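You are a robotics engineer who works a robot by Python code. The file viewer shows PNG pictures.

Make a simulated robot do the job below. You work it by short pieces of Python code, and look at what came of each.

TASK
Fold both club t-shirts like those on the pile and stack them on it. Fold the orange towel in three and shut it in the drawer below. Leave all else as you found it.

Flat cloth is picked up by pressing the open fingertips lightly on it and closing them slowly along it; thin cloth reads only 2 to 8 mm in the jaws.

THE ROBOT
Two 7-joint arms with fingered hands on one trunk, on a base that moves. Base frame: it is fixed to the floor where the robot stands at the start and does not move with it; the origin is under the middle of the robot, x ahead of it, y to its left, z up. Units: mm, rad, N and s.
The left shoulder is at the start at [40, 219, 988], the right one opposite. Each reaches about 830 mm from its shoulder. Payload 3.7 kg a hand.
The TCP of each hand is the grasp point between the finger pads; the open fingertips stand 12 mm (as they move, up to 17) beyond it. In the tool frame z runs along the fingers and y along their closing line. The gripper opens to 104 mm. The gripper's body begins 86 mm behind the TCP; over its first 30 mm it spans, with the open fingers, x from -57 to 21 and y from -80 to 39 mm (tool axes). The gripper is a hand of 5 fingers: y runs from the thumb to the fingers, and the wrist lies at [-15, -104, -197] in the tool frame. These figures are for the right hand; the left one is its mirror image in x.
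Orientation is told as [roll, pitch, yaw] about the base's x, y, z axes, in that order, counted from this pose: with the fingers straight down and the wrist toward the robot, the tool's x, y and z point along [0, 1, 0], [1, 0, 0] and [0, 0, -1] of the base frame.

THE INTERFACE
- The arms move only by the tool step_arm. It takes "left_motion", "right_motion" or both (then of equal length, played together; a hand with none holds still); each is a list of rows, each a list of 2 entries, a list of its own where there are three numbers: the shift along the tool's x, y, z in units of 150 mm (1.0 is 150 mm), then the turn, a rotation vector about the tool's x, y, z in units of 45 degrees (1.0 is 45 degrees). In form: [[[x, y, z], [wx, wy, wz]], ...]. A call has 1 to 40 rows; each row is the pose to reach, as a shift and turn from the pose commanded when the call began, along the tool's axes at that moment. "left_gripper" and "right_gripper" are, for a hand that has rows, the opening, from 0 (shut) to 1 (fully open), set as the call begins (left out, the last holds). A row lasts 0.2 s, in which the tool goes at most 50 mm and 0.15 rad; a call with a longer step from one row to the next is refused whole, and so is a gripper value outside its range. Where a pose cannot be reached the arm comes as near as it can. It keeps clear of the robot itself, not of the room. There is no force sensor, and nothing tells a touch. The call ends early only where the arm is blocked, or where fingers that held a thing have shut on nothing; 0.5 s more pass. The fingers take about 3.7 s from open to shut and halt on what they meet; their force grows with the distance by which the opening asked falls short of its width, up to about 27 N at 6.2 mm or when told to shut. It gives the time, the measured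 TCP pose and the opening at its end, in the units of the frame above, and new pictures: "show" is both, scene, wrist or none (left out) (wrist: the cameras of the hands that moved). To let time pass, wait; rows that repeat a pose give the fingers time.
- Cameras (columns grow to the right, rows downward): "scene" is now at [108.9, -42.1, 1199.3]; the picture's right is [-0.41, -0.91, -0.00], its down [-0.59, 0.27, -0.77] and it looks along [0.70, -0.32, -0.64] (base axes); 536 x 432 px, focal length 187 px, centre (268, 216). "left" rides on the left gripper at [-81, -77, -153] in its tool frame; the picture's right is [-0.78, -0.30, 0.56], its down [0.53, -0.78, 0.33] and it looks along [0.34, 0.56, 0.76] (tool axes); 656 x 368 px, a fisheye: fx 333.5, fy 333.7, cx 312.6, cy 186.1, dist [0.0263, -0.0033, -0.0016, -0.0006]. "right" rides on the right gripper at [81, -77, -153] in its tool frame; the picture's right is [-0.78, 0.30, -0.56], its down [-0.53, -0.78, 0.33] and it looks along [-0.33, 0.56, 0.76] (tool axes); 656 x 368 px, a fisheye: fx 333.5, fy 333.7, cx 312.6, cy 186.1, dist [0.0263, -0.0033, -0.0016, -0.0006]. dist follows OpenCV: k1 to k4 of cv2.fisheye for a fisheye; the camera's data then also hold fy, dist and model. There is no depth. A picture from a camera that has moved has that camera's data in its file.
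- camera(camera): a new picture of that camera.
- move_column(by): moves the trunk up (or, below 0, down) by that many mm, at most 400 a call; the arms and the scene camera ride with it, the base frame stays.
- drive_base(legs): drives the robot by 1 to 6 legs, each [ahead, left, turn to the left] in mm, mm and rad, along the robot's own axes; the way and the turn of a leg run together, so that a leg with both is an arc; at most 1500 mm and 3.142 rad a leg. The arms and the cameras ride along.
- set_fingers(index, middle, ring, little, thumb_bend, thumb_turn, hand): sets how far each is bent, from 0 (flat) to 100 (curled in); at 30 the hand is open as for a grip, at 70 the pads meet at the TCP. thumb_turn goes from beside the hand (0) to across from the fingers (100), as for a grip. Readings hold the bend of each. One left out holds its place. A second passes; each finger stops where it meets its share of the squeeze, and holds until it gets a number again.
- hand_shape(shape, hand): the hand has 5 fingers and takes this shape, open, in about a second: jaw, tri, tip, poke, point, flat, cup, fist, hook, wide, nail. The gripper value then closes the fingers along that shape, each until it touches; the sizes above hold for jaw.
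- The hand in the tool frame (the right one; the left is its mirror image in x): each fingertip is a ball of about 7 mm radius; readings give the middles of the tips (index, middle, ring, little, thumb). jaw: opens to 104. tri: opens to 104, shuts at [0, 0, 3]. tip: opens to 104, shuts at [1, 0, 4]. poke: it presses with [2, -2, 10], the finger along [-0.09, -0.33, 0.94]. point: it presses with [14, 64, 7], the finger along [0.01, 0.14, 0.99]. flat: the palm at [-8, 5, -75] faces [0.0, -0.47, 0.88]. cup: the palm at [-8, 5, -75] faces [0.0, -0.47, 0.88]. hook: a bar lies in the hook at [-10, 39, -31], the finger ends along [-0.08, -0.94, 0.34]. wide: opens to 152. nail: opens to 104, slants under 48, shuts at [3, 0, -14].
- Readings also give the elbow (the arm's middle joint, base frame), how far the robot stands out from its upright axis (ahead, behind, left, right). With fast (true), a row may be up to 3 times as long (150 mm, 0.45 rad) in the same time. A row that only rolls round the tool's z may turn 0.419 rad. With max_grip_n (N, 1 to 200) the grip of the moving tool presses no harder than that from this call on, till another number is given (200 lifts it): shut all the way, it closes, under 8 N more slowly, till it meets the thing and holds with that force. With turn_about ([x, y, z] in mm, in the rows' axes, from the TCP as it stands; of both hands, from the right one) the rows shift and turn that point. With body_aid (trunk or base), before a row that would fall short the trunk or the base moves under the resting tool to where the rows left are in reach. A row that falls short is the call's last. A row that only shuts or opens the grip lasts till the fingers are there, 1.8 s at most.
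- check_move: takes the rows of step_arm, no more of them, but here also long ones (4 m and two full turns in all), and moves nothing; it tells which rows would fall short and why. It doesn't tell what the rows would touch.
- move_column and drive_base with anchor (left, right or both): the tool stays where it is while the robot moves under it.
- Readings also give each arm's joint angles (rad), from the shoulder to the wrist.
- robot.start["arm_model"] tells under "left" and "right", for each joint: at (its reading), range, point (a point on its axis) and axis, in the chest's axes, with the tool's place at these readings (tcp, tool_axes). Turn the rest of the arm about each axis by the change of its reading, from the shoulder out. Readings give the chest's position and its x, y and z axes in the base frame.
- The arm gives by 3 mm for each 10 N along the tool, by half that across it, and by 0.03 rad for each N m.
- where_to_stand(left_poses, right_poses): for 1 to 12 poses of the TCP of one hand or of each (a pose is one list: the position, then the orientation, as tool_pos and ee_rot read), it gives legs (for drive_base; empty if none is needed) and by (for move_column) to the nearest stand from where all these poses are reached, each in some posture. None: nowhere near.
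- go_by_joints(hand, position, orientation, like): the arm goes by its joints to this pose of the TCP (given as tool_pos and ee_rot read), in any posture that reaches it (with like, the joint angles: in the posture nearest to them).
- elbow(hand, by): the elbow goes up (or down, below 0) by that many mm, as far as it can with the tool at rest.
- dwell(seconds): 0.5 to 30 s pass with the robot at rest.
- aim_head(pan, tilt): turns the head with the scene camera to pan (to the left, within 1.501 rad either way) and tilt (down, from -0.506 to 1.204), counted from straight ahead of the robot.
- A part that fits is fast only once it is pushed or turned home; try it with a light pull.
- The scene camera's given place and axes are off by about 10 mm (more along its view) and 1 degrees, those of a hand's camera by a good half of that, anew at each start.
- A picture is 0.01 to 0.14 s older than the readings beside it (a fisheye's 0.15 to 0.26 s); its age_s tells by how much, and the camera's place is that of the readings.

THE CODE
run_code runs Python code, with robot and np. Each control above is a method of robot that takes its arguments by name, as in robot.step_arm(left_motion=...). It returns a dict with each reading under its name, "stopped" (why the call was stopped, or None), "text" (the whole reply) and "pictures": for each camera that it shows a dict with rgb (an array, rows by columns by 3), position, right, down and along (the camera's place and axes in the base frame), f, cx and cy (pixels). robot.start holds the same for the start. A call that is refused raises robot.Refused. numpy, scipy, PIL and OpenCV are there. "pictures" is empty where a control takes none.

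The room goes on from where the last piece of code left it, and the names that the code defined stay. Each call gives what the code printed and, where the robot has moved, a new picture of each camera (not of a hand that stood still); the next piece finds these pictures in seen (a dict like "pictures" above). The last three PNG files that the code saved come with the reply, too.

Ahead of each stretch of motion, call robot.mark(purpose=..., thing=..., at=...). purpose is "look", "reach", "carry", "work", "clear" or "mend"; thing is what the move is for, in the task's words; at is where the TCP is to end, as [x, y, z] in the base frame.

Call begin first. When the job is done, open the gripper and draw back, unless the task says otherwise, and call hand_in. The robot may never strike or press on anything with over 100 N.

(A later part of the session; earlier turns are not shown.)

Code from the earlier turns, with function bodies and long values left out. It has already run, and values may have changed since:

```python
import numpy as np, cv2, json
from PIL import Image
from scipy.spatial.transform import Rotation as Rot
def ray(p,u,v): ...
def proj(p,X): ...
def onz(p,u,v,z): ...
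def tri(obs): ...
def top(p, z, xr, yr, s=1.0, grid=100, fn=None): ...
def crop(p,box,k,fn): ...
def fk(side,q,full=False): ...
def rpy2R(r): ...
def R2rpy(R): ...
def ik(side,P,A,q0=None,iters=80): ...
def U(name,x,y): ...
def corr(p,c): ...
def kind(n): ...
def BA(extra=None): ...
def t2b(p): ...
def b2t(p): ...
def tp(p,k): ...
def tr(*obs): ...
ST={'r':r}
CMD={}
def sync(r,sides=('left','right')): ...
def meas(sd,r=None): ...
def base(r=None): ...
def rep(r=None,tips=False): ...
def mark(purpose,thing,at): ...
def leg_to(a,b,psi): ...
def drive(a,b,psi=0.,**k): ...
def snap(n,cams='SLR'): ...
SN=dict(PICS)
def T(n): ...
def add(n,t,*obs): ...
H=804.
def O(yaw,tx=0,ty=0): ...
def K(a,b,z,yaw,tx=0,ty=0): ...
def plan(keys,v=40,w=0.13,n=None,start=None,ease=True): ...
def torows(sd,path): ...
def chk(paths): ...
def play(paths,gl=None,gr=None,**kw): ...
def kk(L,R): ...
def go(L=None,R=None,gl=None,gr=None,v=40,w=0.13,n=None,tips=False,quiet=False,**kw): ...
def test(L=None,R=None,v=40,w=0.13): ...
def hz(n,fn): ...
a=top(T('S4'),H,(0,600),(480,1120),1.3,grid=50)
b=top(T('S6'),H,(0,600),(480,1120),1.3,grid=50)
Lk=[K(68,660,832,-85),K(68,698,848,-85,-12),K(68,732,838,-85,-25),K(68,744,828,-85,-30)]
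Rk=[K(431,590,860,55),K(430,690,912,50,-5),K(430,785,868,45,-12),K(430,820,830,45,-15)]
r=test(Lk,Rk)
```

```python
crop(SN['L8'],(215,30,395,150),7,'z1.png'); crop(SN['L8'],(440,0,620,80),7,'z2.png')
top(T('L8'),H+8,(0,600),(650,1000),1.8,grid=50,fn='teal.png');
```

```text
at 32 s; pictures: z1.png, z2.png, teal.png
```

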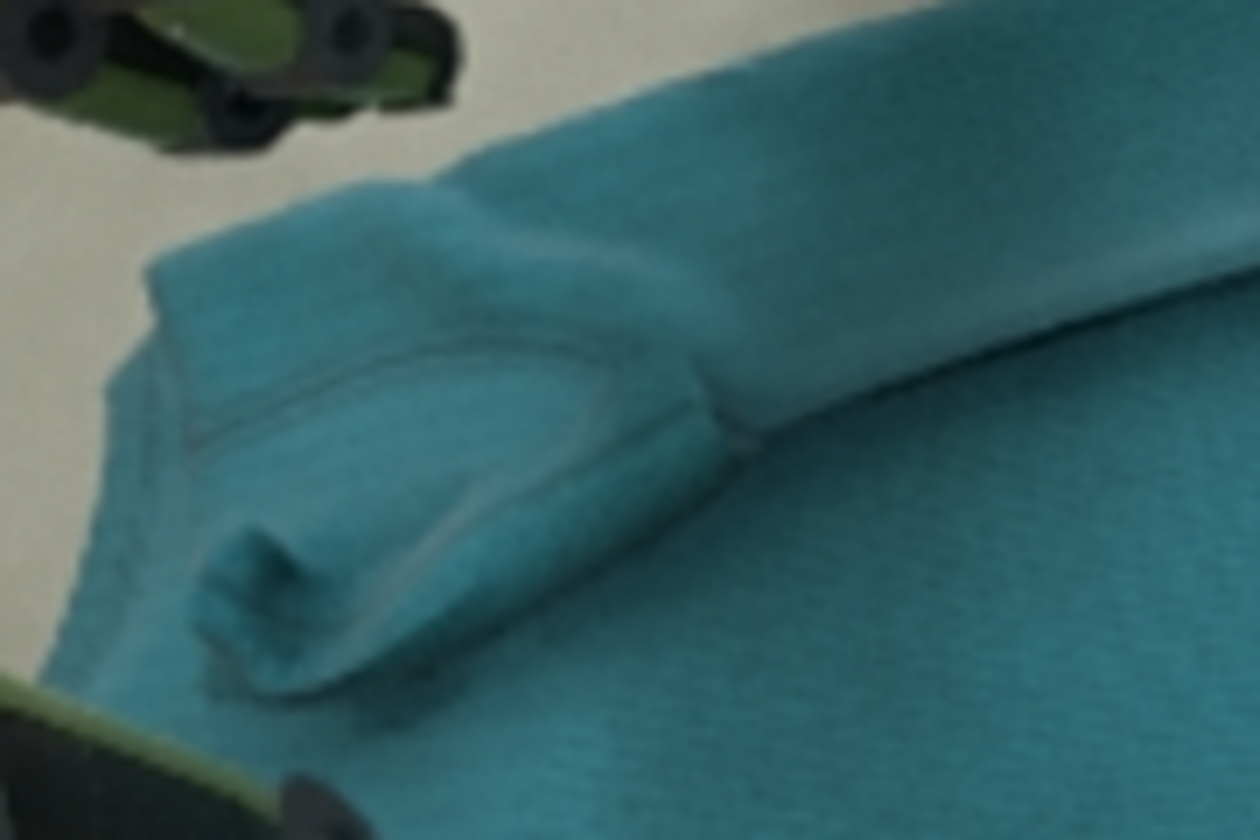

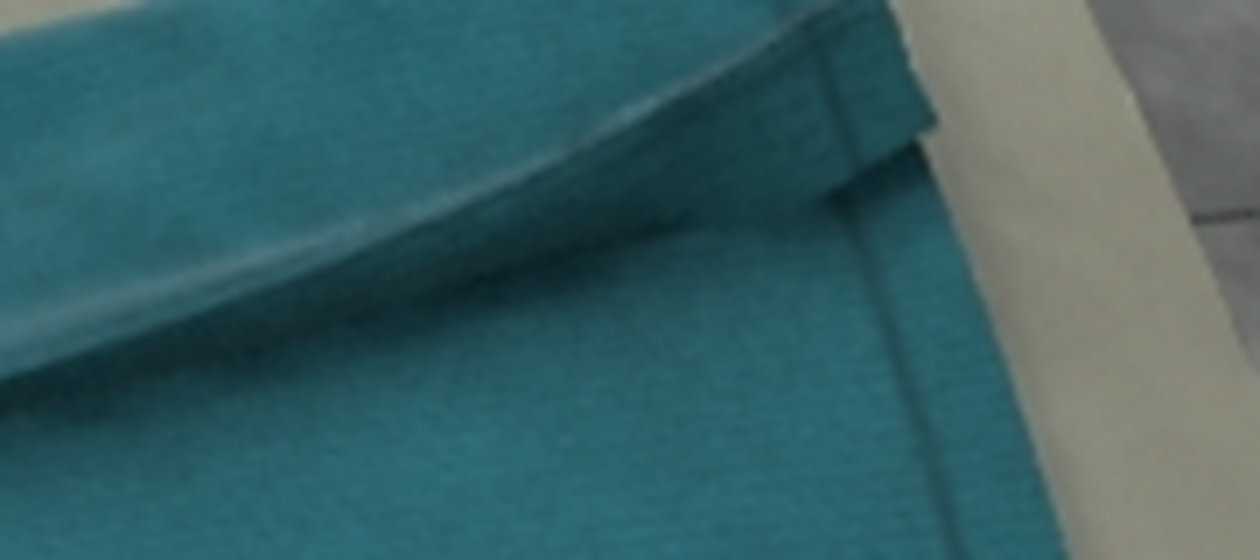

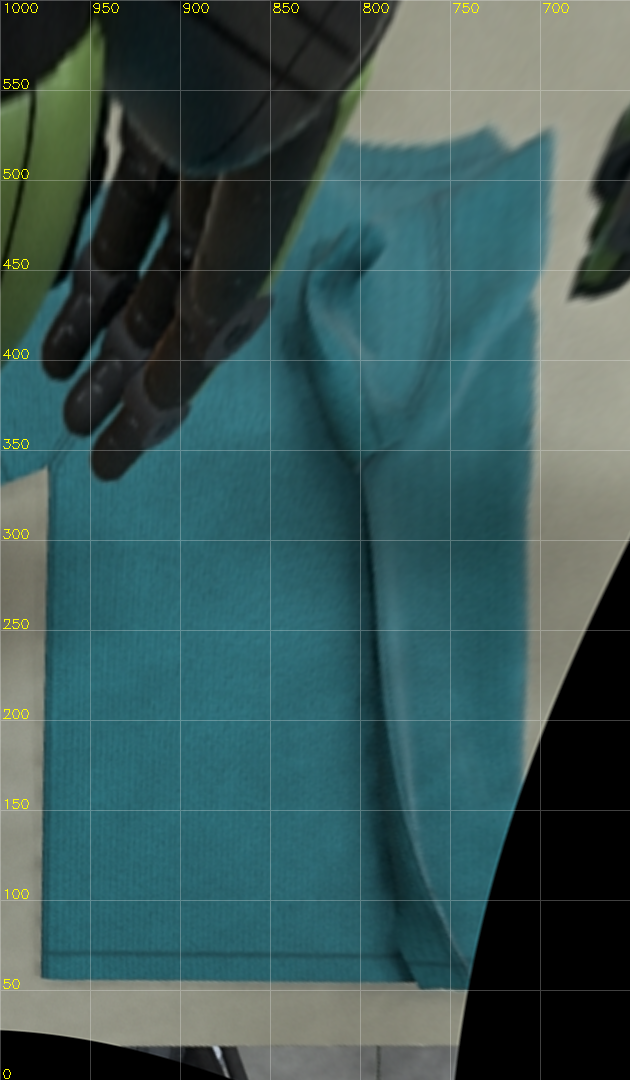

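```python
print('cuff corner',tri([(T('L8'),315,86),(T('R8'),272,263)]))
print('armpit',tri([(T('L8'),321,93),(T('R8'),268,273)]))
print('shoulder fold',tri([(T('L8'),235.5,68),(T('R8'),406,349)]))
print('hemL',tri([(T('L8'),620,237),(T('R8'),35,41),(T('S8'),196,315)]))
print('slL2',tri([(T('L8'),305,275),(T('R8'),277,95)]))
crop(SN['R8'],(230,220,430,368),6,'z1.png')
for z in (812,820,828): print(z,onz(T('L8'),251,106,z),onz(T('L8'),244,118,z),onz(T('L8'),255,129,z),onz(T('L8'),573,17,z))
```

```text
cuff corner (array([330.9, 804.9, 830.4]), [4.4, 4.4])
armpit (array([338. , 798.9, 808.9]), [4.1, 4.1])
shoulder fold (array([496.6, 721.6, 833.1]), [0.4, 0.4])
hemL (array([ 49.9, 974. , 797. ]), [2.2, 2.1, 0.2])
slL2 (array([ 331.7, 1009. ,  803.2]), [2.0, 2.0])
812 [461.44199392 788.84941159 812.        ] [470.30685062 806.52257479 812.        ] [441.5862465  830.13091391 812.        ] [ 51.15406027 766.53477728 812.        ]
820 [451.54222204 795.99334192 820.        ] [460.13776675 813.12959911 820.        ] [432.28968697 836.02072314 820.        ] [ 53.71872712 774.35662029 820.        ]
828 [441.64245016 803.13727225 828.        ] [449.96868287 819.73662342 828.        ] [422.99312744 841.91053236 828.        ] [ 56.28339396 782.1784633  828.        ]
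at 32 s; pictures: z1.png
```

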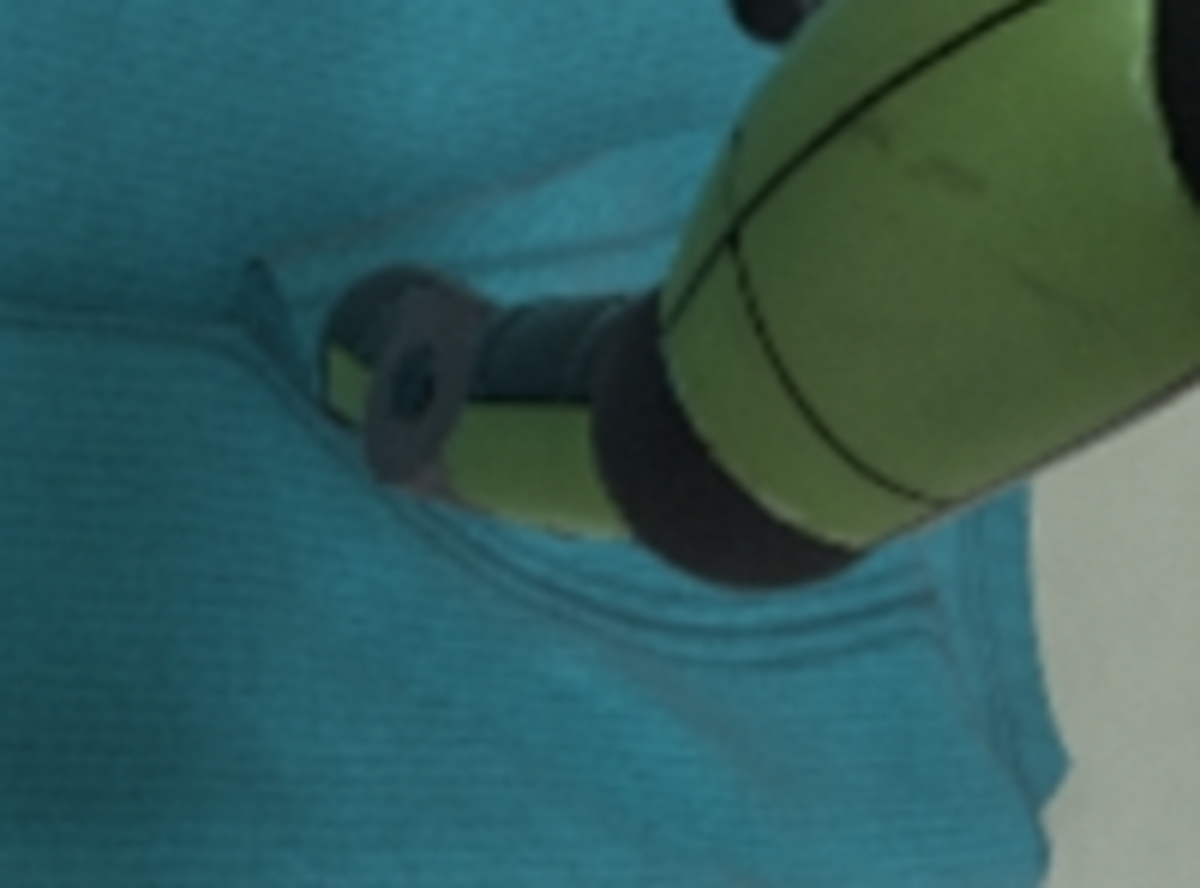

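```python
Rk=[K(395,750,875,70,-18),K(405,752,834,70,-20),K(398,815,832,70,-20),K(392,866,832,70,-20),K(370,870,880,70,-20)]
r=test(None,Rk)
if 'every row' in r['text']:
    mark('work','teal club t-shirt',[392,866,832])
    go(None,Rk,v=30,quiet=True)
    Rk=[K(120,720,885,85,-20),K(58,708,838,85,-20),K(58,760,830,85,-20),K(58,812,829,85,-20),K(66,900,870,85,-8),K(68,957,860,85)]
    Lk=[K(300,1020,925,-58),K(340,1030,915,-56),K(370,1032,905,-55),K(400,1032,895,-55),K(420,1032,880,-55),K(431,1032,860,-55)]
    r=test(Lk,Rk)
    if 'every row' in r['text']:
        mark('work','teal club t-shirt',[68,957,860])
        go(Lk,Rk,v=32)
    snap(9)
    top(T('S9'),H,(0,600),(480,1120),1.3,grid=50,fn='teal.png')
```

```text
every row is in reach
right fingertips at the last pose, as now bent (base frame): [[1198.0, 162.0, 868.0], [1212.0, 153.0, 870.0], [1227.0, 146.0, 876.0], [1241.0, 144.0, 889.0], [1174.0, 116.0, 888.0]]
every row is in reach
left fingertips at the last pose, as now bent (base frame): [[1289.0, 258.0, 858.0], [1304.0, 264.0, 858.0], [1320.0, 271.0, 862.0], [1334.0, 274.0, 874.0], [1274.0, 309.0, 859.0]]
right fingertips at the last pose, as now bent (base frame): [[916.0, 318.0, 857.0], [932.0, 313.0, 857.0], [949.0, 308.0, 861.0], [963.0, 305.0, 873.0], [905.0, 264.0, 858.0]]
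t 40.7 stopped None base [-191.396  788.609    0.   ] chest z 1167.1
  left [ 429.3 1032.9  861.7] [  0.   -0.2 -55.2] err [-1.7  0.9  1.7] w 37.7 q [ 1.17  0.67 -1.14  1.02  1.66 -1.06 -0.8 ] elb [  93. 1191. 1074.]
  right [ 66.1 958.1 861.5] [-0.   0.3 84.9] err [-1.9  1.1  1.5] w 40.3 q [ 1.07  0.07 -1.53  1.96  0.87 -1.16  0.38] elb [ 128.  568. 1015.]
at 41 s; pictures: scene, right, left, teal.png
```

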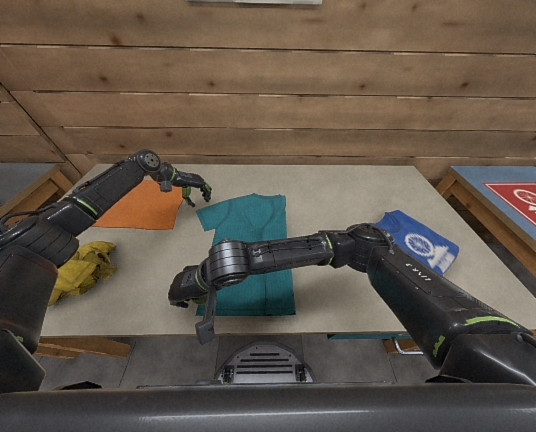

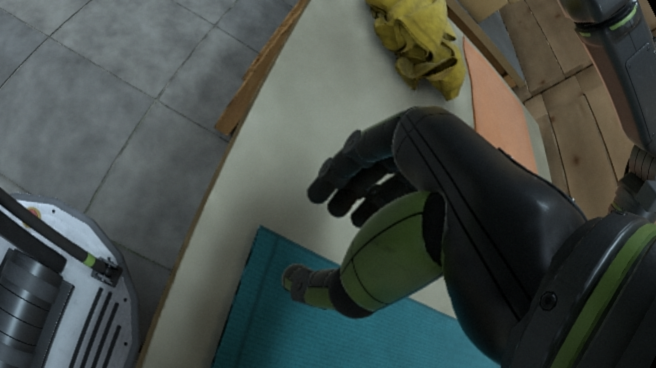

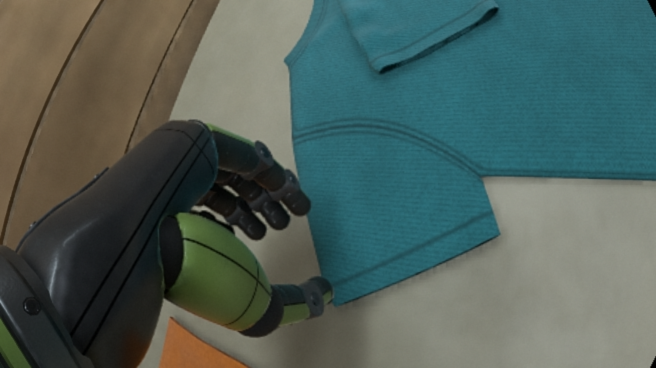

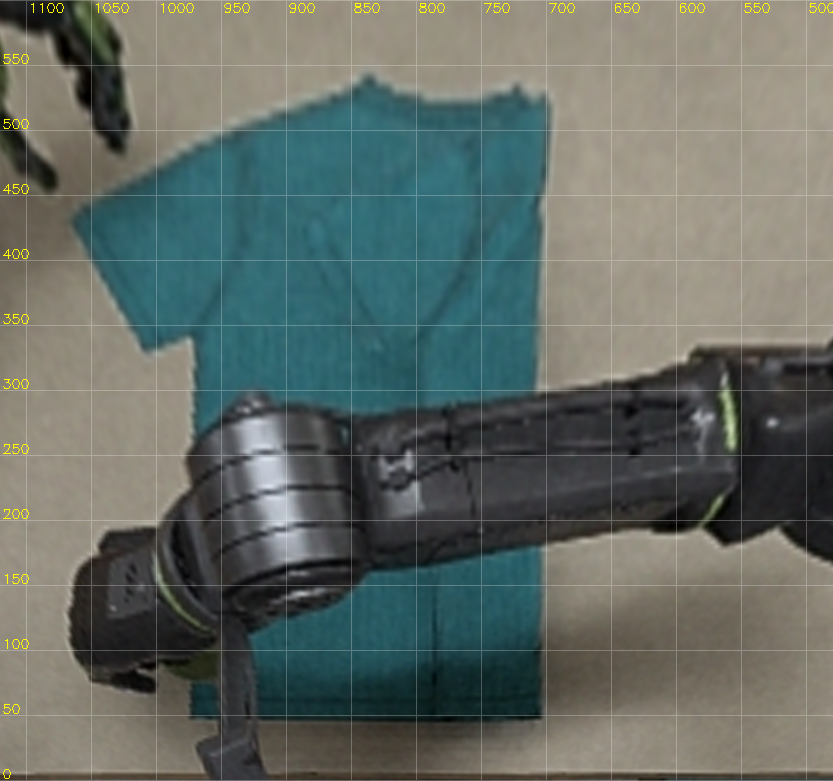

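```python
print(onz(T('R9'),262,226,H),onz(T('L9'),337,305,H),onz(T('L9'),499,235,H),onz(T('L9'),381,73,H+8))
mark('reach','teal club t-shirt',[68,957,812])
go(L=[K(431,1031,830,-55),K(431,1031,811,-55)],R=[K(68,957,830,85),K(68,957,812,85)],v=20,tips=True)
```

```text
[ 52.58782014 971.41417991 804.        ] [ 431.48781419 1064.60179773  804.        ] [ 331.43311169 1007.89425359  804.        ] [422.80636673 886.42339912 812.        ]
t 42.2 stopped None base [-191.494  788.587    0.   ] chest z 1167.1
  left [ 430.  1031.7  816.3] [  0.1  -0.5 -55.2] err [-1.   0.7  5.3] w 38.0 q [ 1.11  0.63 -1.16  0.93  1.7  -0.98 -0.89] elb [  95. 1179. 1057.]
     tips [[-6.0, 24.8, 4.1], [11.4, 25.1, 4.2], [27.9, 26.3, 0.2], [41.5, 28.6, -12.6], [0.0, -27.4, 3.3]] [56.0, 56.0, 56.0, 56.0, 56.0, 100.0]
  right [ 66.2 957.1 813.6] [-0.   0.3 84.9] err [-1.8  0.1  1.6] w 40.3 q [ 0.99  0.09 -1.6   1.89  0.79 -1.06  0.34] elb [115. 562. 992.]
     tips [[6.4, 26.9, 3.7], [-11.3, 26.6, 4.2], [-27.5, 27.4, 0.1], [-42.5, 29.0, -11.7], [0.9, -28.2, 3.8]] [55.0, 55.0, 55.0, 55.0, 54.0, 100.0]
at 42 s; pictures: scene, right, left
```

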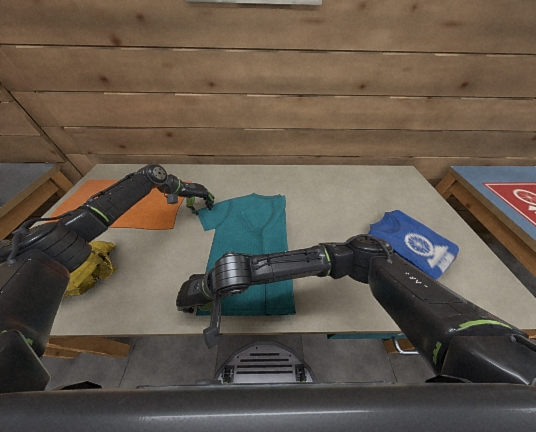

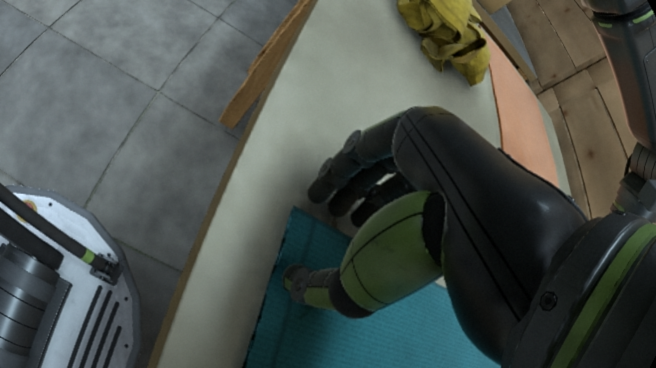

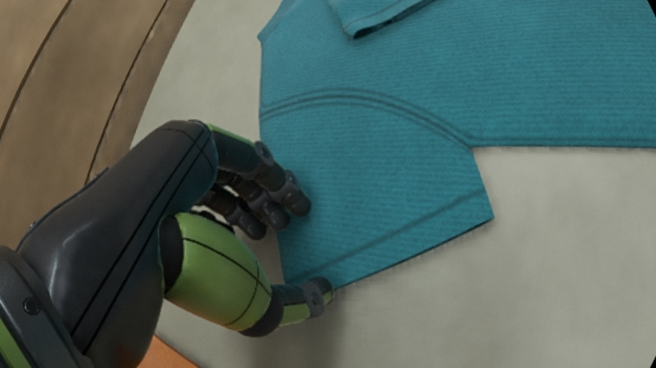

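```python
def touch(sides,e0=1.6,want=2.4,zmin=803,step=3.):
    for it in range(6):
        ks={}
        for sd in sides:
            P,A=meas(sd); give=P[2]-CMD[sd][0][2]-e0
            if give<want-0.8 and CMD[sd][0][2]>zmin:
                dz=step+1 if give<0.8 else want-give+0.7
                ks[sd]=[(CMD[sd][0]-[0,0,dz],CMD[sd][1])]
        if not ks: break
        play(plan(ks,n=1))
    print('touch',{sd:(round(meas(sd)[0][2],1),round(CMD[sd][0][2],1)) for sd in sides})
def sh(sd,d=(0,0,0),ty=0):
    P,A=CMD[sd]; return (P+np.array(d,float)+A[:,1]*ty,A)
touch(['right'])
mark('work','teal club t-shirt',[68,940,808])
go(L=[sh('left',(0,0,0.5),20)],R=[sh('right',ty=-17)],n=8,gl=0,gr=0,tips=True)
snap(10); hz(10,'hz.png')
top(T('S10'),H,(0,600),(480,1120),1.3,grid=50,fn='teal.png');
```

```text
touch {'right': (np.float64(812.7), np.float64(808.0))}
t 44.9 stopped None base [-191.494  788.587    0.   ] chest z 1167.8
  left [ 441.6 1015.2  817.1] [  0.1  -0.4 -55.1] err [-0.8  0.6  5.6] w 0.0 q [ 1.13  0.56 -1.16  0.86  1.69 -0.99 -0.9 ] elb [ 106. 1162. 1058.]
     tips [[-6.1, 4.2, 3.6], [11.3, 3.1, 3.6], [28.6, -0.2, 0.0], [42.5, 1.7, -12.4], [0.9, -11.0, 3.7]] [69.0, 71.0, 72.0, 72.0, 70.0, 100.0]
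  right [ 64.1 942.6 814. ] [ 0.   0.2 84.9] err [-2.5  2.5  6. ] w 0.0 q [ 1.    0.13 -1.61  1.94  0.79 -1.05  0.35] elb [115. 548. 995.]
     tips [[6.2, 4.3, 5.2], [-11.0, 1.4, 6.0], [-27.9, 0.5, 1.3], [-42.0, 1.9, -12.2], [-0.4, -10.0, 3.9]] [69.0, 71.0, 71.0, 72.0, 70.0, 100.0]
at 46 s; pictures: scene, right, left, hz.png, teal.png
```

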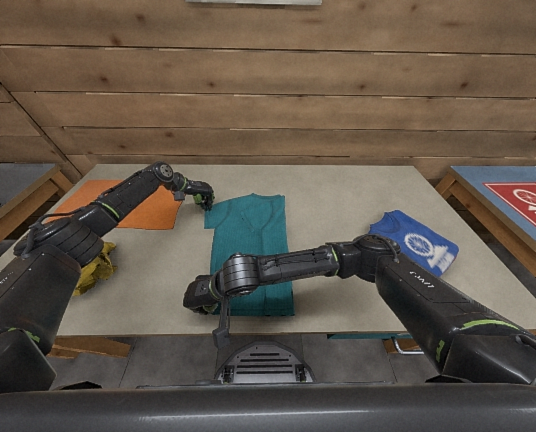

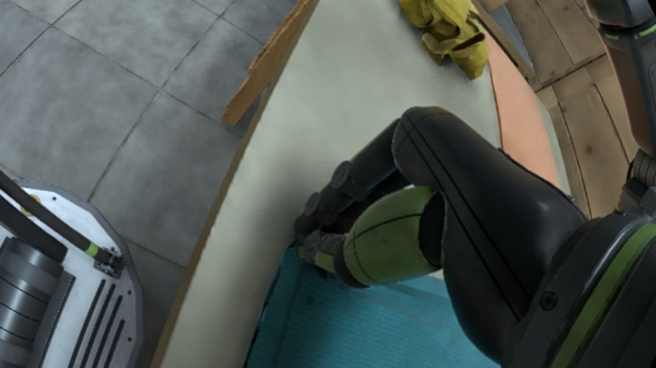

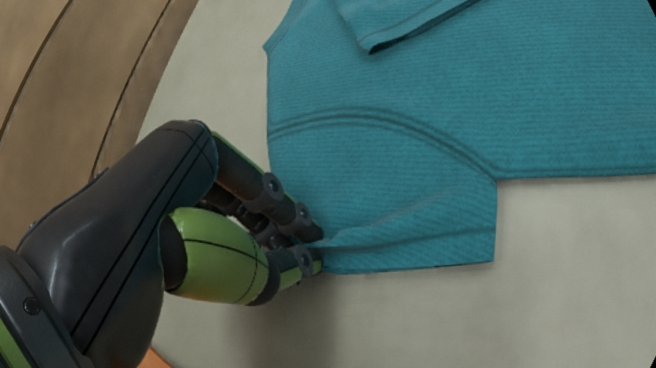

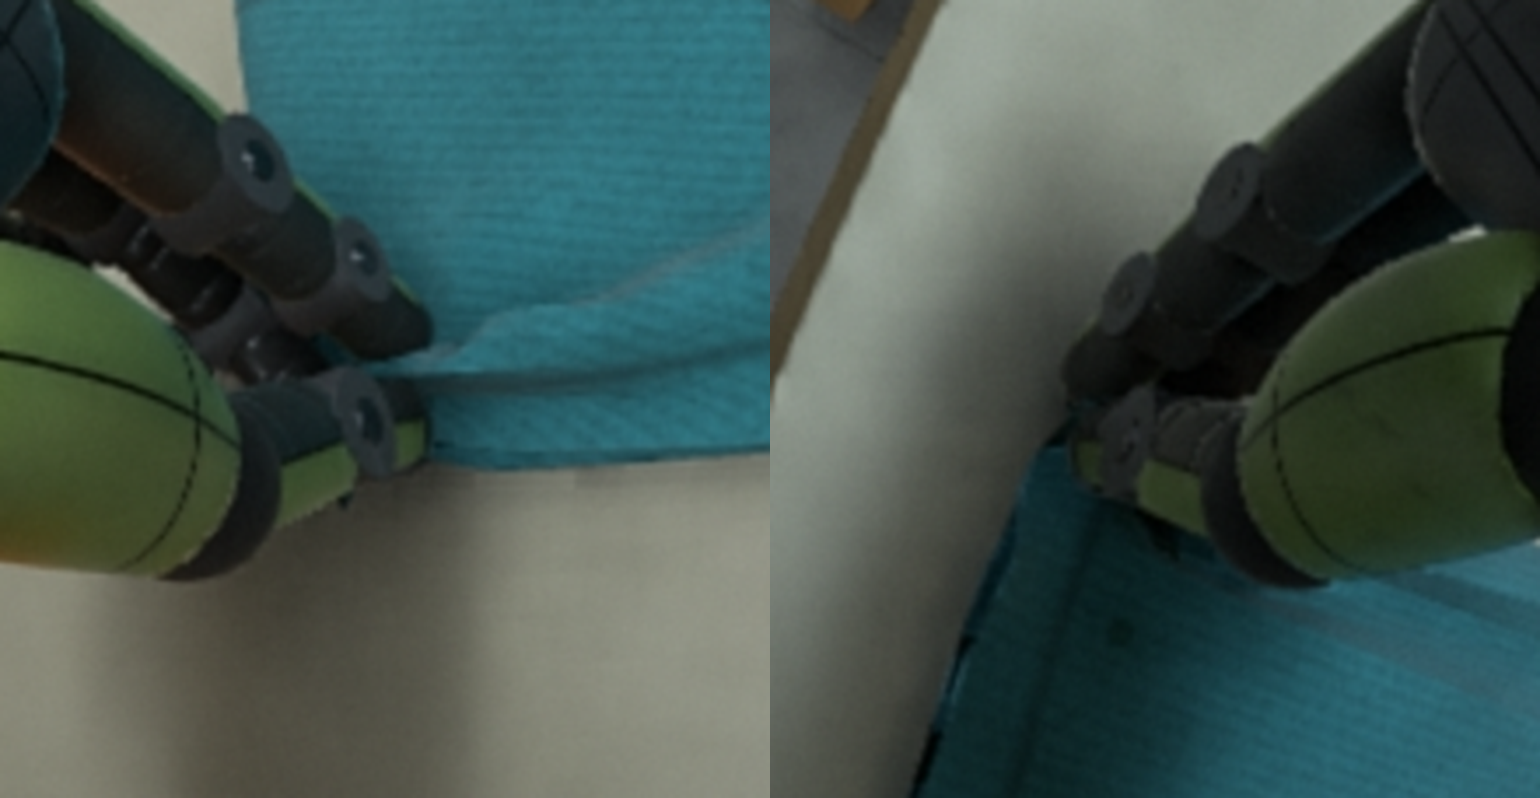

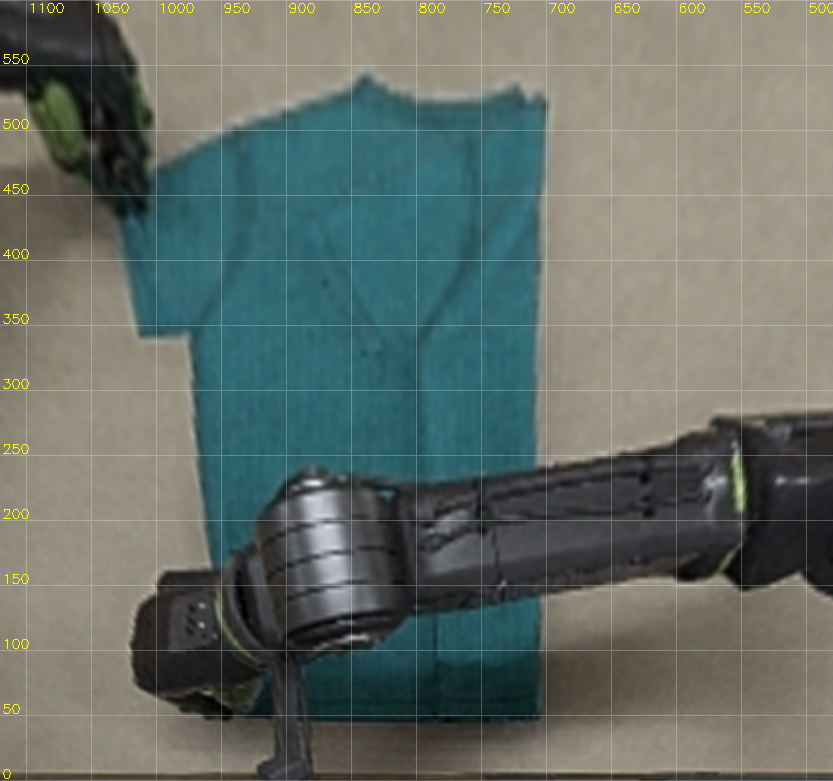

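```python
Rk=[K(67,930,832,85),K(67,892,848,85,12),K(67,858,838,85,25),K(67,846,828,85,30)]
Lk=[K(442,995,858,-55),K(441,897,908,-50,5),K(440,815,868,-45,12),K(440,783,836,-45,15)]
r=test(Lk,Rk)
if 'every row' in r['text']:
    mark('work','teal club t-shirt',[440,783,836])
    go(Lk,Rk,v=25,tips=True)
    snap(11); hz(11,'hz.png')
    top(T('S11'),H,(0,600),(480,1120),1.3,grid=50,fn='teal.png')
```

```text
every row is in reach
left fingertips at the last pose, as now bent (base frame): [[1235.0, 33.0, 831.0], [1250.0, 44.0, 836.0], [1261.0, 54.0, 843.0], [1275.0, 56.0, 857.0], [1234.0, 47.0, 836.0]]
right fingertips at the last pose, as now bent (base frame): [[884.0, 188.0, 827.0], [899.0, 184.0, 825.0], [915.0, 175.0, 827.0], [927.0, 166.0, 840.0], [887.0, 177.0, 823.0]]
t 50.0 stopped None base [-191.396  788.609    0.   ] chest z 1167.4
  left [438.1 783.8 838.2] [ 10.6  10.2 -43.9] err [-1.9  0.8  2.2] w 0.0 q [ 1.31  0.08 -1.48  0.89  1.12 -1.    0.04] elb [ 158. 1014. 1088.]
     tips [[-7.2, 4.7, 5.0], [12.0, 1.9, 3.9], [27.8, -0.8, 0.4], [42.5, 1.7, -12.4], [-0.9, -8.1, 4.3]] [68.0, 71.0, 72.0, 72.0, 70.0, 100.0]
  right [ 65.  846.6 829.1] [  3. -30.  84.] err [-2.   0.6  1.1] w 0.0 q [ 0.85  0.74 -1.64  2.17  0.84 -0.26  0.01] elb [  34.  371. 1003.]
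     tips [[7.5, 1.5, 3.5], [-9.7, 3.2, 6.5], [-28.1, 0.3, 1.0], [-42.0, 1.9, -12.2], [-1.5, -6.6, 3.2]] [70.0, 70.0, 71.0, 72.0, 70.0, 100.0]
at 52 s; pictures: scene, right, left, hz.png, teal.png
```

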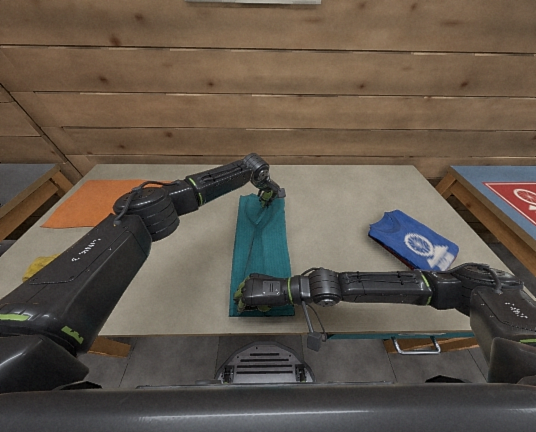

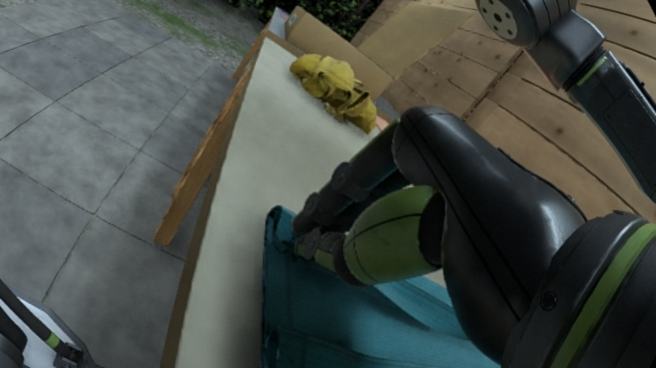

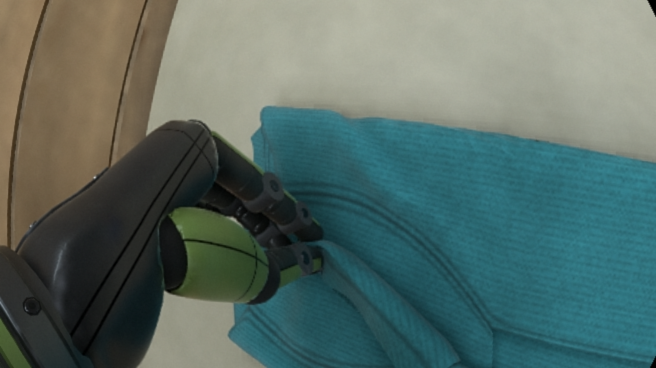

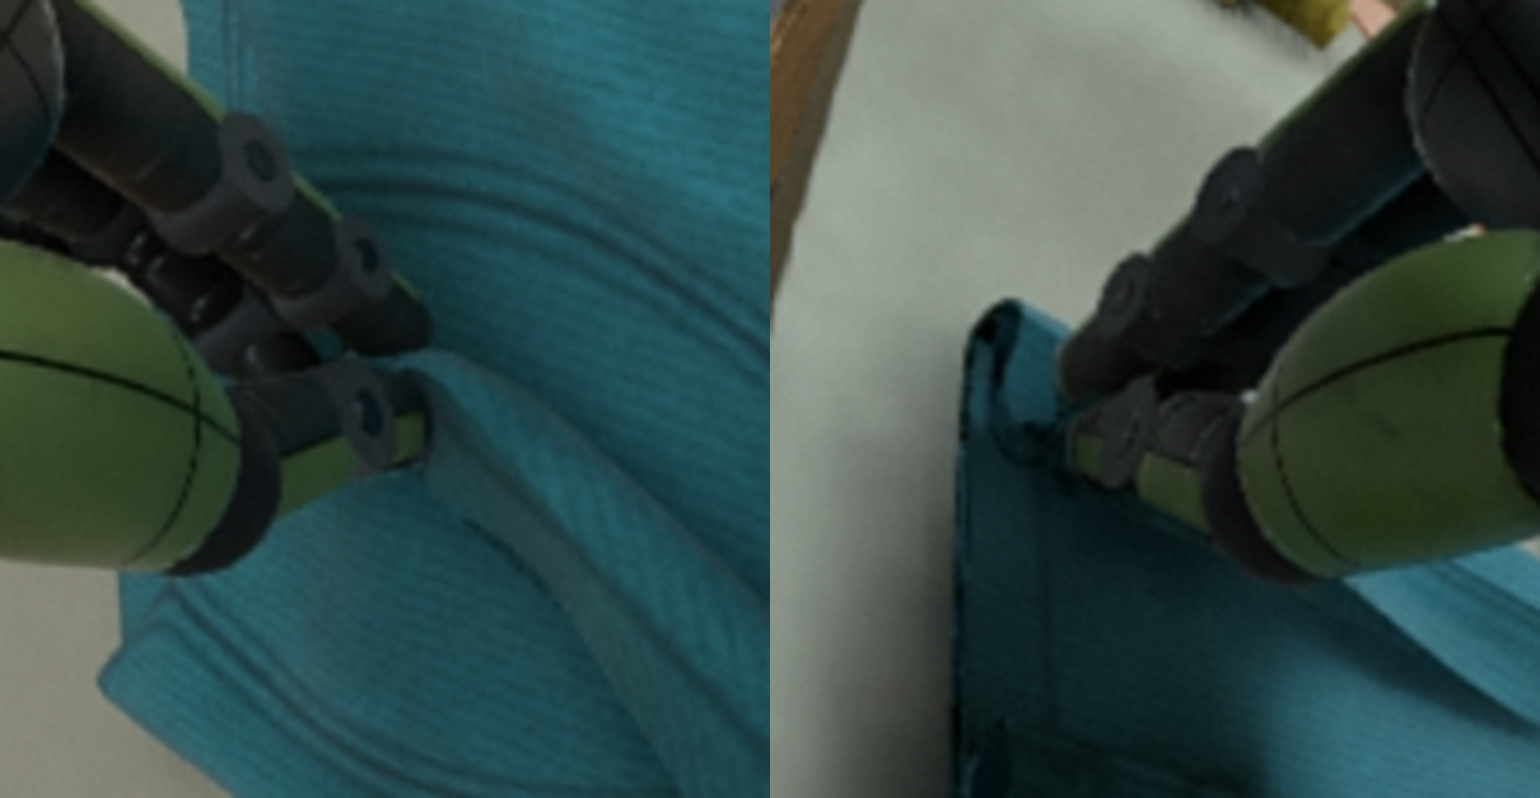

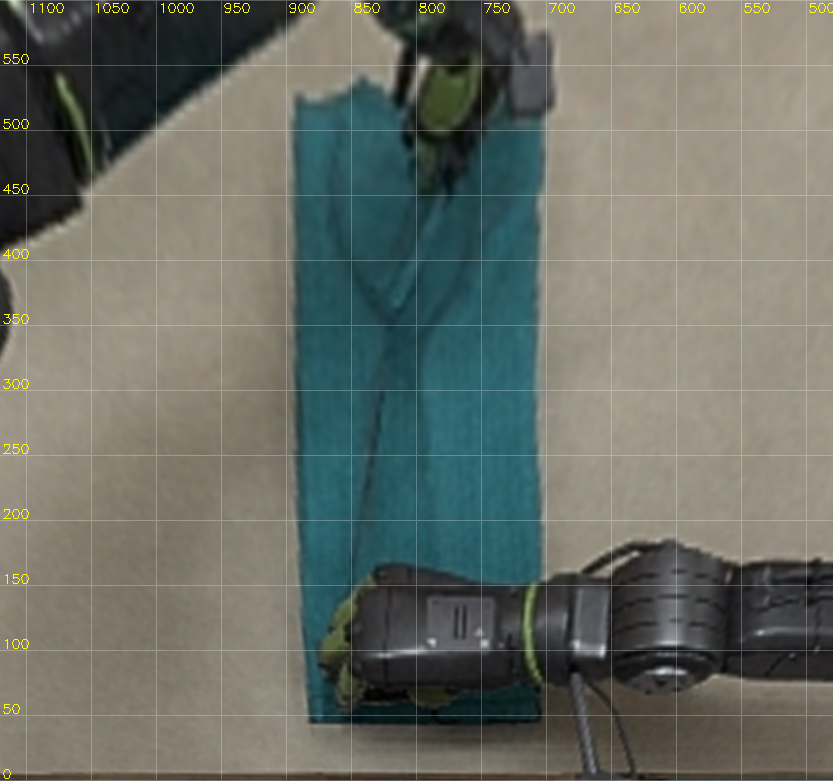

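```python
mark('clear','teal club t-shirt',[300,700,900])
go(L=[K(441,780,838,-45,-12)],R=[K(66,832,830,85,-5)],gl=0.38,gr=0.36,n=7,quiet=True)
Lk=[K(433,740,834,-45,-18),K(424,698,834,-45,-18),K(420,690,880,-45,-15),K(420,900,930,-35)]
Rk=[K(64,800,826,85,-10),K(64,768,826,85,-10),K(66,740,870,80,-8),K(250,600,930,50)]
r=test(Lk,Rk)
if 'every row' in r['text']:
    go(Lk,Rk,v=32)
    snap(12)
    top(T('S12'),H+8,(0,600),(480,1120),1.3,grid=50,fn='teal.png')
```

```text
every row is in reach
left fingertips at the last pose, as now bent (base frame): [[1258.0, 134.0, 928.0], [1271.0, 145.0, 928.0], [1283.0, 156.0, 932.0], [1295.0, 164.0, 944.0], [1225.0, 178.0, 929.0]]
right fingertips at the last pose, as now bent (base frame): [[1029.0, -78.0, 928.0], [1040.0, -91.0, 928.0], [1050.0, -104.0, 932.0], [1061.0, -114.0, 944.0], [992.0, -113.0, 929.0]]
t 59.1 stopped None base [-191.396  788.609    0.   ] chest z 1166.9
  left [417.7 900.  931.8] [  0.3  -0.1 -35.1] err [-2.3 -0.   1.8] w 39.5 q [ 1.34  0.59 -1.31  1.42  1.22 -1.03  0.21] elb [ 120. 1167. 1108.]
  right [247.9 600.5 931.6] [-0.1  0.  50.1] err [-2.1  0.5  1.6] w 38.0 q [ 1.28  1.13 -1.35  2.07  1.4  -0.94  0.06] elb [  -4.  291. 1128.]
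at 59 s; pictures: scene, right, left, teal.png
```

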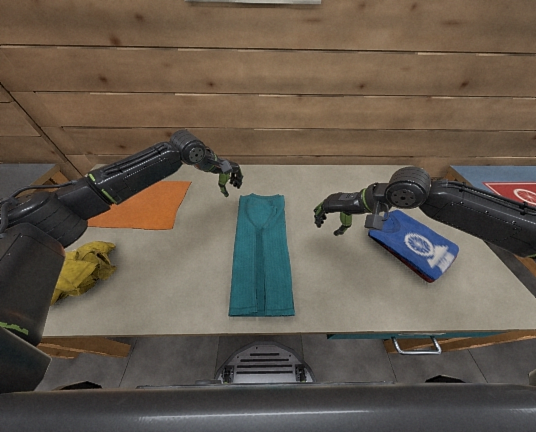

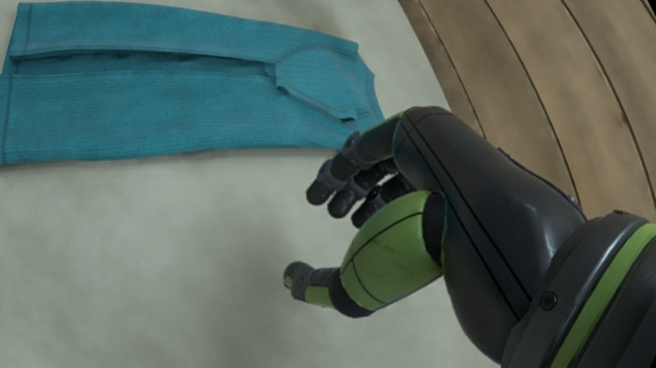

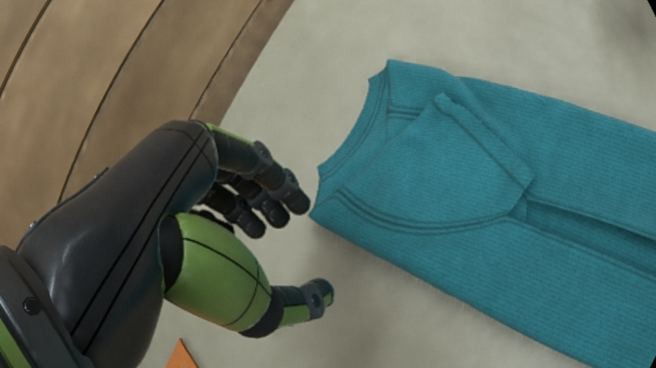

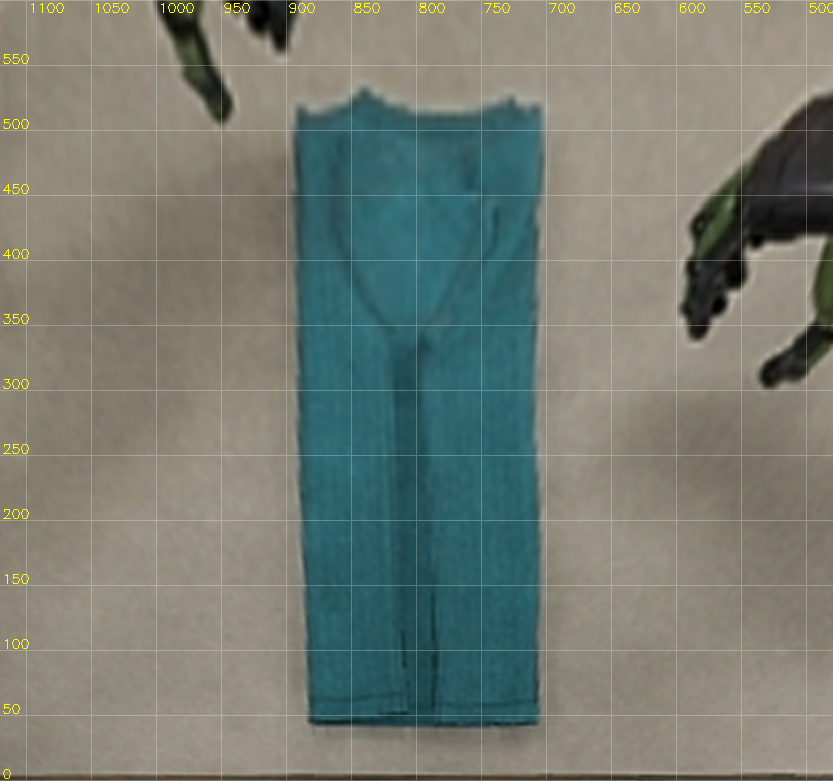

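```python
print('L corner',tri([(T('L12'),309,215),(T('R12'),358,44)]),'R corner',onz(T('L12'),388,60,815))
def ikT(sd,k,bs=None,cz=None,q0=None):
    bs=base() if bs is None else bs; cz=cz or ST['r']['chest position'][2]
    Rz=Rot.from_euler('z',-bs[2]).as_matrix()
    q,e,er=ik(sd,Rz@(k[0]-[bs[0],bs[1],cz]),Rz@k[1],q0 if q0 is not None else ST['r'][sd+'_joint angles'])
    return q.round(2),round(e,1),round(er,3)
for a in (480,500): print(ikT('left',K(a,868,816,-35)),ikT('right',K(a,726,816,35)))
Lk=[K(500,868,860,-35),K(500,868,818,-35),K(480,868,870,-35),K(300,868,990,-35),K(140,868,900,-35),K(86,868,842,-35)]
Rk=[K(500,726,860,35),K(500,726,818,35),K(480,726,870,35),K(300,726,990,35),K(140,726,900,35),K(86,726,842,35)]
r=test(Lk,Rk)
r=test(Lk+[K(10,868,842,-35)],Rk+[K(10,726,842,35)])
```

```text
L corner (array([517.9, 890.4, 810.2]), [0.5, 0.5]) R corner [514.98413085 703.67495634 815.        ]
(array([ 1.21,  0.24, -1.33,  0.77,  1.3 , -0.79, -0.13]), np.float64(0.1), np.float64(0.0)) (array([ 1.23,  0.21, -1.38,  0.75,  1.33, -0.76, -0.11]), np.float64(0.2), np.float64(0.0))
(array([ 1.24,  0.13, -1.28,  0.53,  1.38, -0.78, -0.32]), np.float64(0.2), np.float64(0.0)) (array([ 1.25,  0.1 , -1.33,  0.5 ,  1.42, -0.76, -0.3 ]), np.float64(0.3), np.float64(0.001))
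left hand would fall short: row 23, 24, 25 (row 23: joint 4 at its end (1 is at the shoulder); short by 30.0 mm and 0.0 rad; the last pose is in reach with the trunk moved by 50.0 mm; with body_aid the robot looks for a place from which the rows are in reach)
right hand would fall short: row 23, 24, 25 (row 23: joint 4 at its end (1 is at the shoulder); short by 11.0 mm and 0.0 rad; the last pose is in reach with the trunk moved by 50.0 mm; with body_aid the robot looks for a place from which the rows are in reach)
left fingertips at the last pose, as now bent (base frame): [[925.0, 176.0, 839.0], [938.0, 187.0, 839.0], [951.0, 199.0, 843.0], [962.0, 207.0, 855.0], [893.0, 221.0, 840.0]]
right fingertips at the last pose, as now bent (base frame): [[901.0, 76.0, 839.0], [909.0, 61.0, 839.0], [915.0, 45.0, 843.0], [923.0, 32.0, 855.0], [856.0, 51.0, 840.0]]
left hand would fall short: row 23, 24, 25, 26, 27 (row 23: joint 4 at its end (1 is at the shoulder); short by 28.0 mm and 0.0 rad; the last pose is in reach with the trunk moved by -350.0 mm; with body_aid the robot looks for a place from which the rows are in reach)
right hand would fall short: row 24, 25, 26, 27 (row 24: joint 4 at its end (1 is at the shoulder); short by 34.0 mm and 0.0 rad; the last pose is in reach with the trunk moved by -350.0 mm; with body_aid the robot looks for a place from which the rows are in reach)
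left fingertips at the last pose, as now bent (base frame): [[851.0, 193.0, 839.0], [864.0, 204.0, 839.0], [876.0, 215.0, 843.0], [888.0, 223.0, 855.0], [819.0, 237.0, 839.0]]
right fingertips at the last pose, as now bent (base frame): [[827.0, 93.0, 839.0], [834.0, 78.0, 839.0], [841.0, 62.0, 843.0], [849.0, 49.0, 855.0], [782.0, 68.0, 840.0]]
at 59 s; pictures: scene
```

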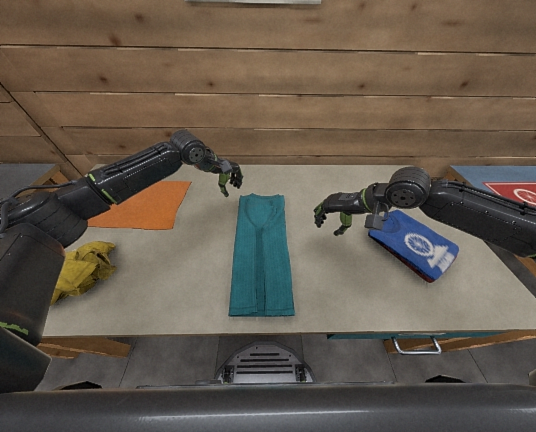

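```python
Lk=[K(490,865,865,-35),K(498,861,835,-35),K(498,861,819,-35)]
Rk=[K(470,715,875,37),K(496,733,835,35),K(496,733,820,35)]
r=test(Lk,Rk)
if 'every row' in r['text']:
    mark('reach','teal club t-shirt',[498,861,815])
    go(Lk,Rk,v=32,gl=0.38,gr=0.38,tips=True)
    touch(['left','right'],e0=2.0)
    rep(tips=True); snap(13); hz(13,'hz.png')
```

```text
every row is in reach
left fingertips at the last pose, as now bent (base frame): [[1326.0, 78.0, 817.0], [1338.0, 90.0, 817.0], [1351.0, 101.0, 821.0], [1363.0, 109.0, 833.0], [1293.0, 123.0, 818.0]]
right fingertips at the last pose, as now bent (base frame): [[1303.0, -8.0, 818.0], [1310.0, -23.0, 818.0], [1316.0, -39.0, 822.0], [1325.0, -51.0, 834.0], [1258.0, -32.0, 819.0]]
t 62.8 stopped None base [-191.396  788.609    0.   ] chest z 1166.6
  left [497.  862.  820.7] [  0.2  -0.1 -35.1] err [-1.   1.   1.7] w 39.5 q [ 1.22  0.18 -1.27  0.68  1.29 -0.8  -0.2 ] elb [ 149. 1047. 1065.]
     tips [[-6.4, 27.0, 4.1], [10.9, 27.4, 4.5], [27.9, 27.0, -0.6], [41.7, 28.4, -11.9], [0.5, -27.7, 3.5]] [55.0, 55.0, 55.0, 55.0, 55.0, 100.0]
  right [494.3 733.  822.4] [-0.1  0.  35. ] err [-1.7 -0.   2.4] w 38.0 q [ 1.25  0.16 -1.34  0.67  1.33 -0.78 -0.15] elb [ 151.  538. 1071.]
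     tips [[5.8, 25.7, 4.1], [-11.4, 26.9, 3.5], [-28.7, 27.4, -0.6], [-43.6, 29.6, -11.6], [0.1, -28.3, 4.4]] [55.0, 55.0, 55.0, 55.0, 56.0, 100.0]
touch {'left': (np.float64(819.0), np.float64(815.0)), 'right': (np.float64(820.3), np.float64(816.0))}
t 63.4 stopped None base [-191.396  788.609    0.   ] chest z 1166.8
  left [496.6 861.8 819. ] [  0.2  -0.1 -35.1] err [-1.4  0.8  4. ] w 39.8 q [ 1.22  0.18 -1.27  0.66  1.3  -0.8  -0.21] elb [ 149. 1046. 1064.]
     tips [[-6.4, 27.0, 4.1], [10.9, 27.4, 4.5], [27.9, 27.0, -0.6], [41.7, 28.4, -11.9], [0.5, -27.7, 3.5]] [55.0, 55.0, 55.0, 55.0, 55.0, 100.0]
  right [494.3 733.3 820.3] [-0.1  0.  35. ] err [-1.7  0.3  4.3] w 40.3 q [ 1.24  0.15 -1.34  0.66  1.33 -0.78 -0.17] elb [ 151.  541. 1070.]
     tips [[5.8, 25.7, 4.1], [-11.4, 26.9, 3.5], [-28.7, 27.4, -0.6], [-43.6, 29.6, -11.6], [-0.7, -27.8, 1.8]] [55.0, 55.0, 55.0, 55.0, 53.0, 100.0]
at 63 s; pictures: scene, right, left, hz.png
```

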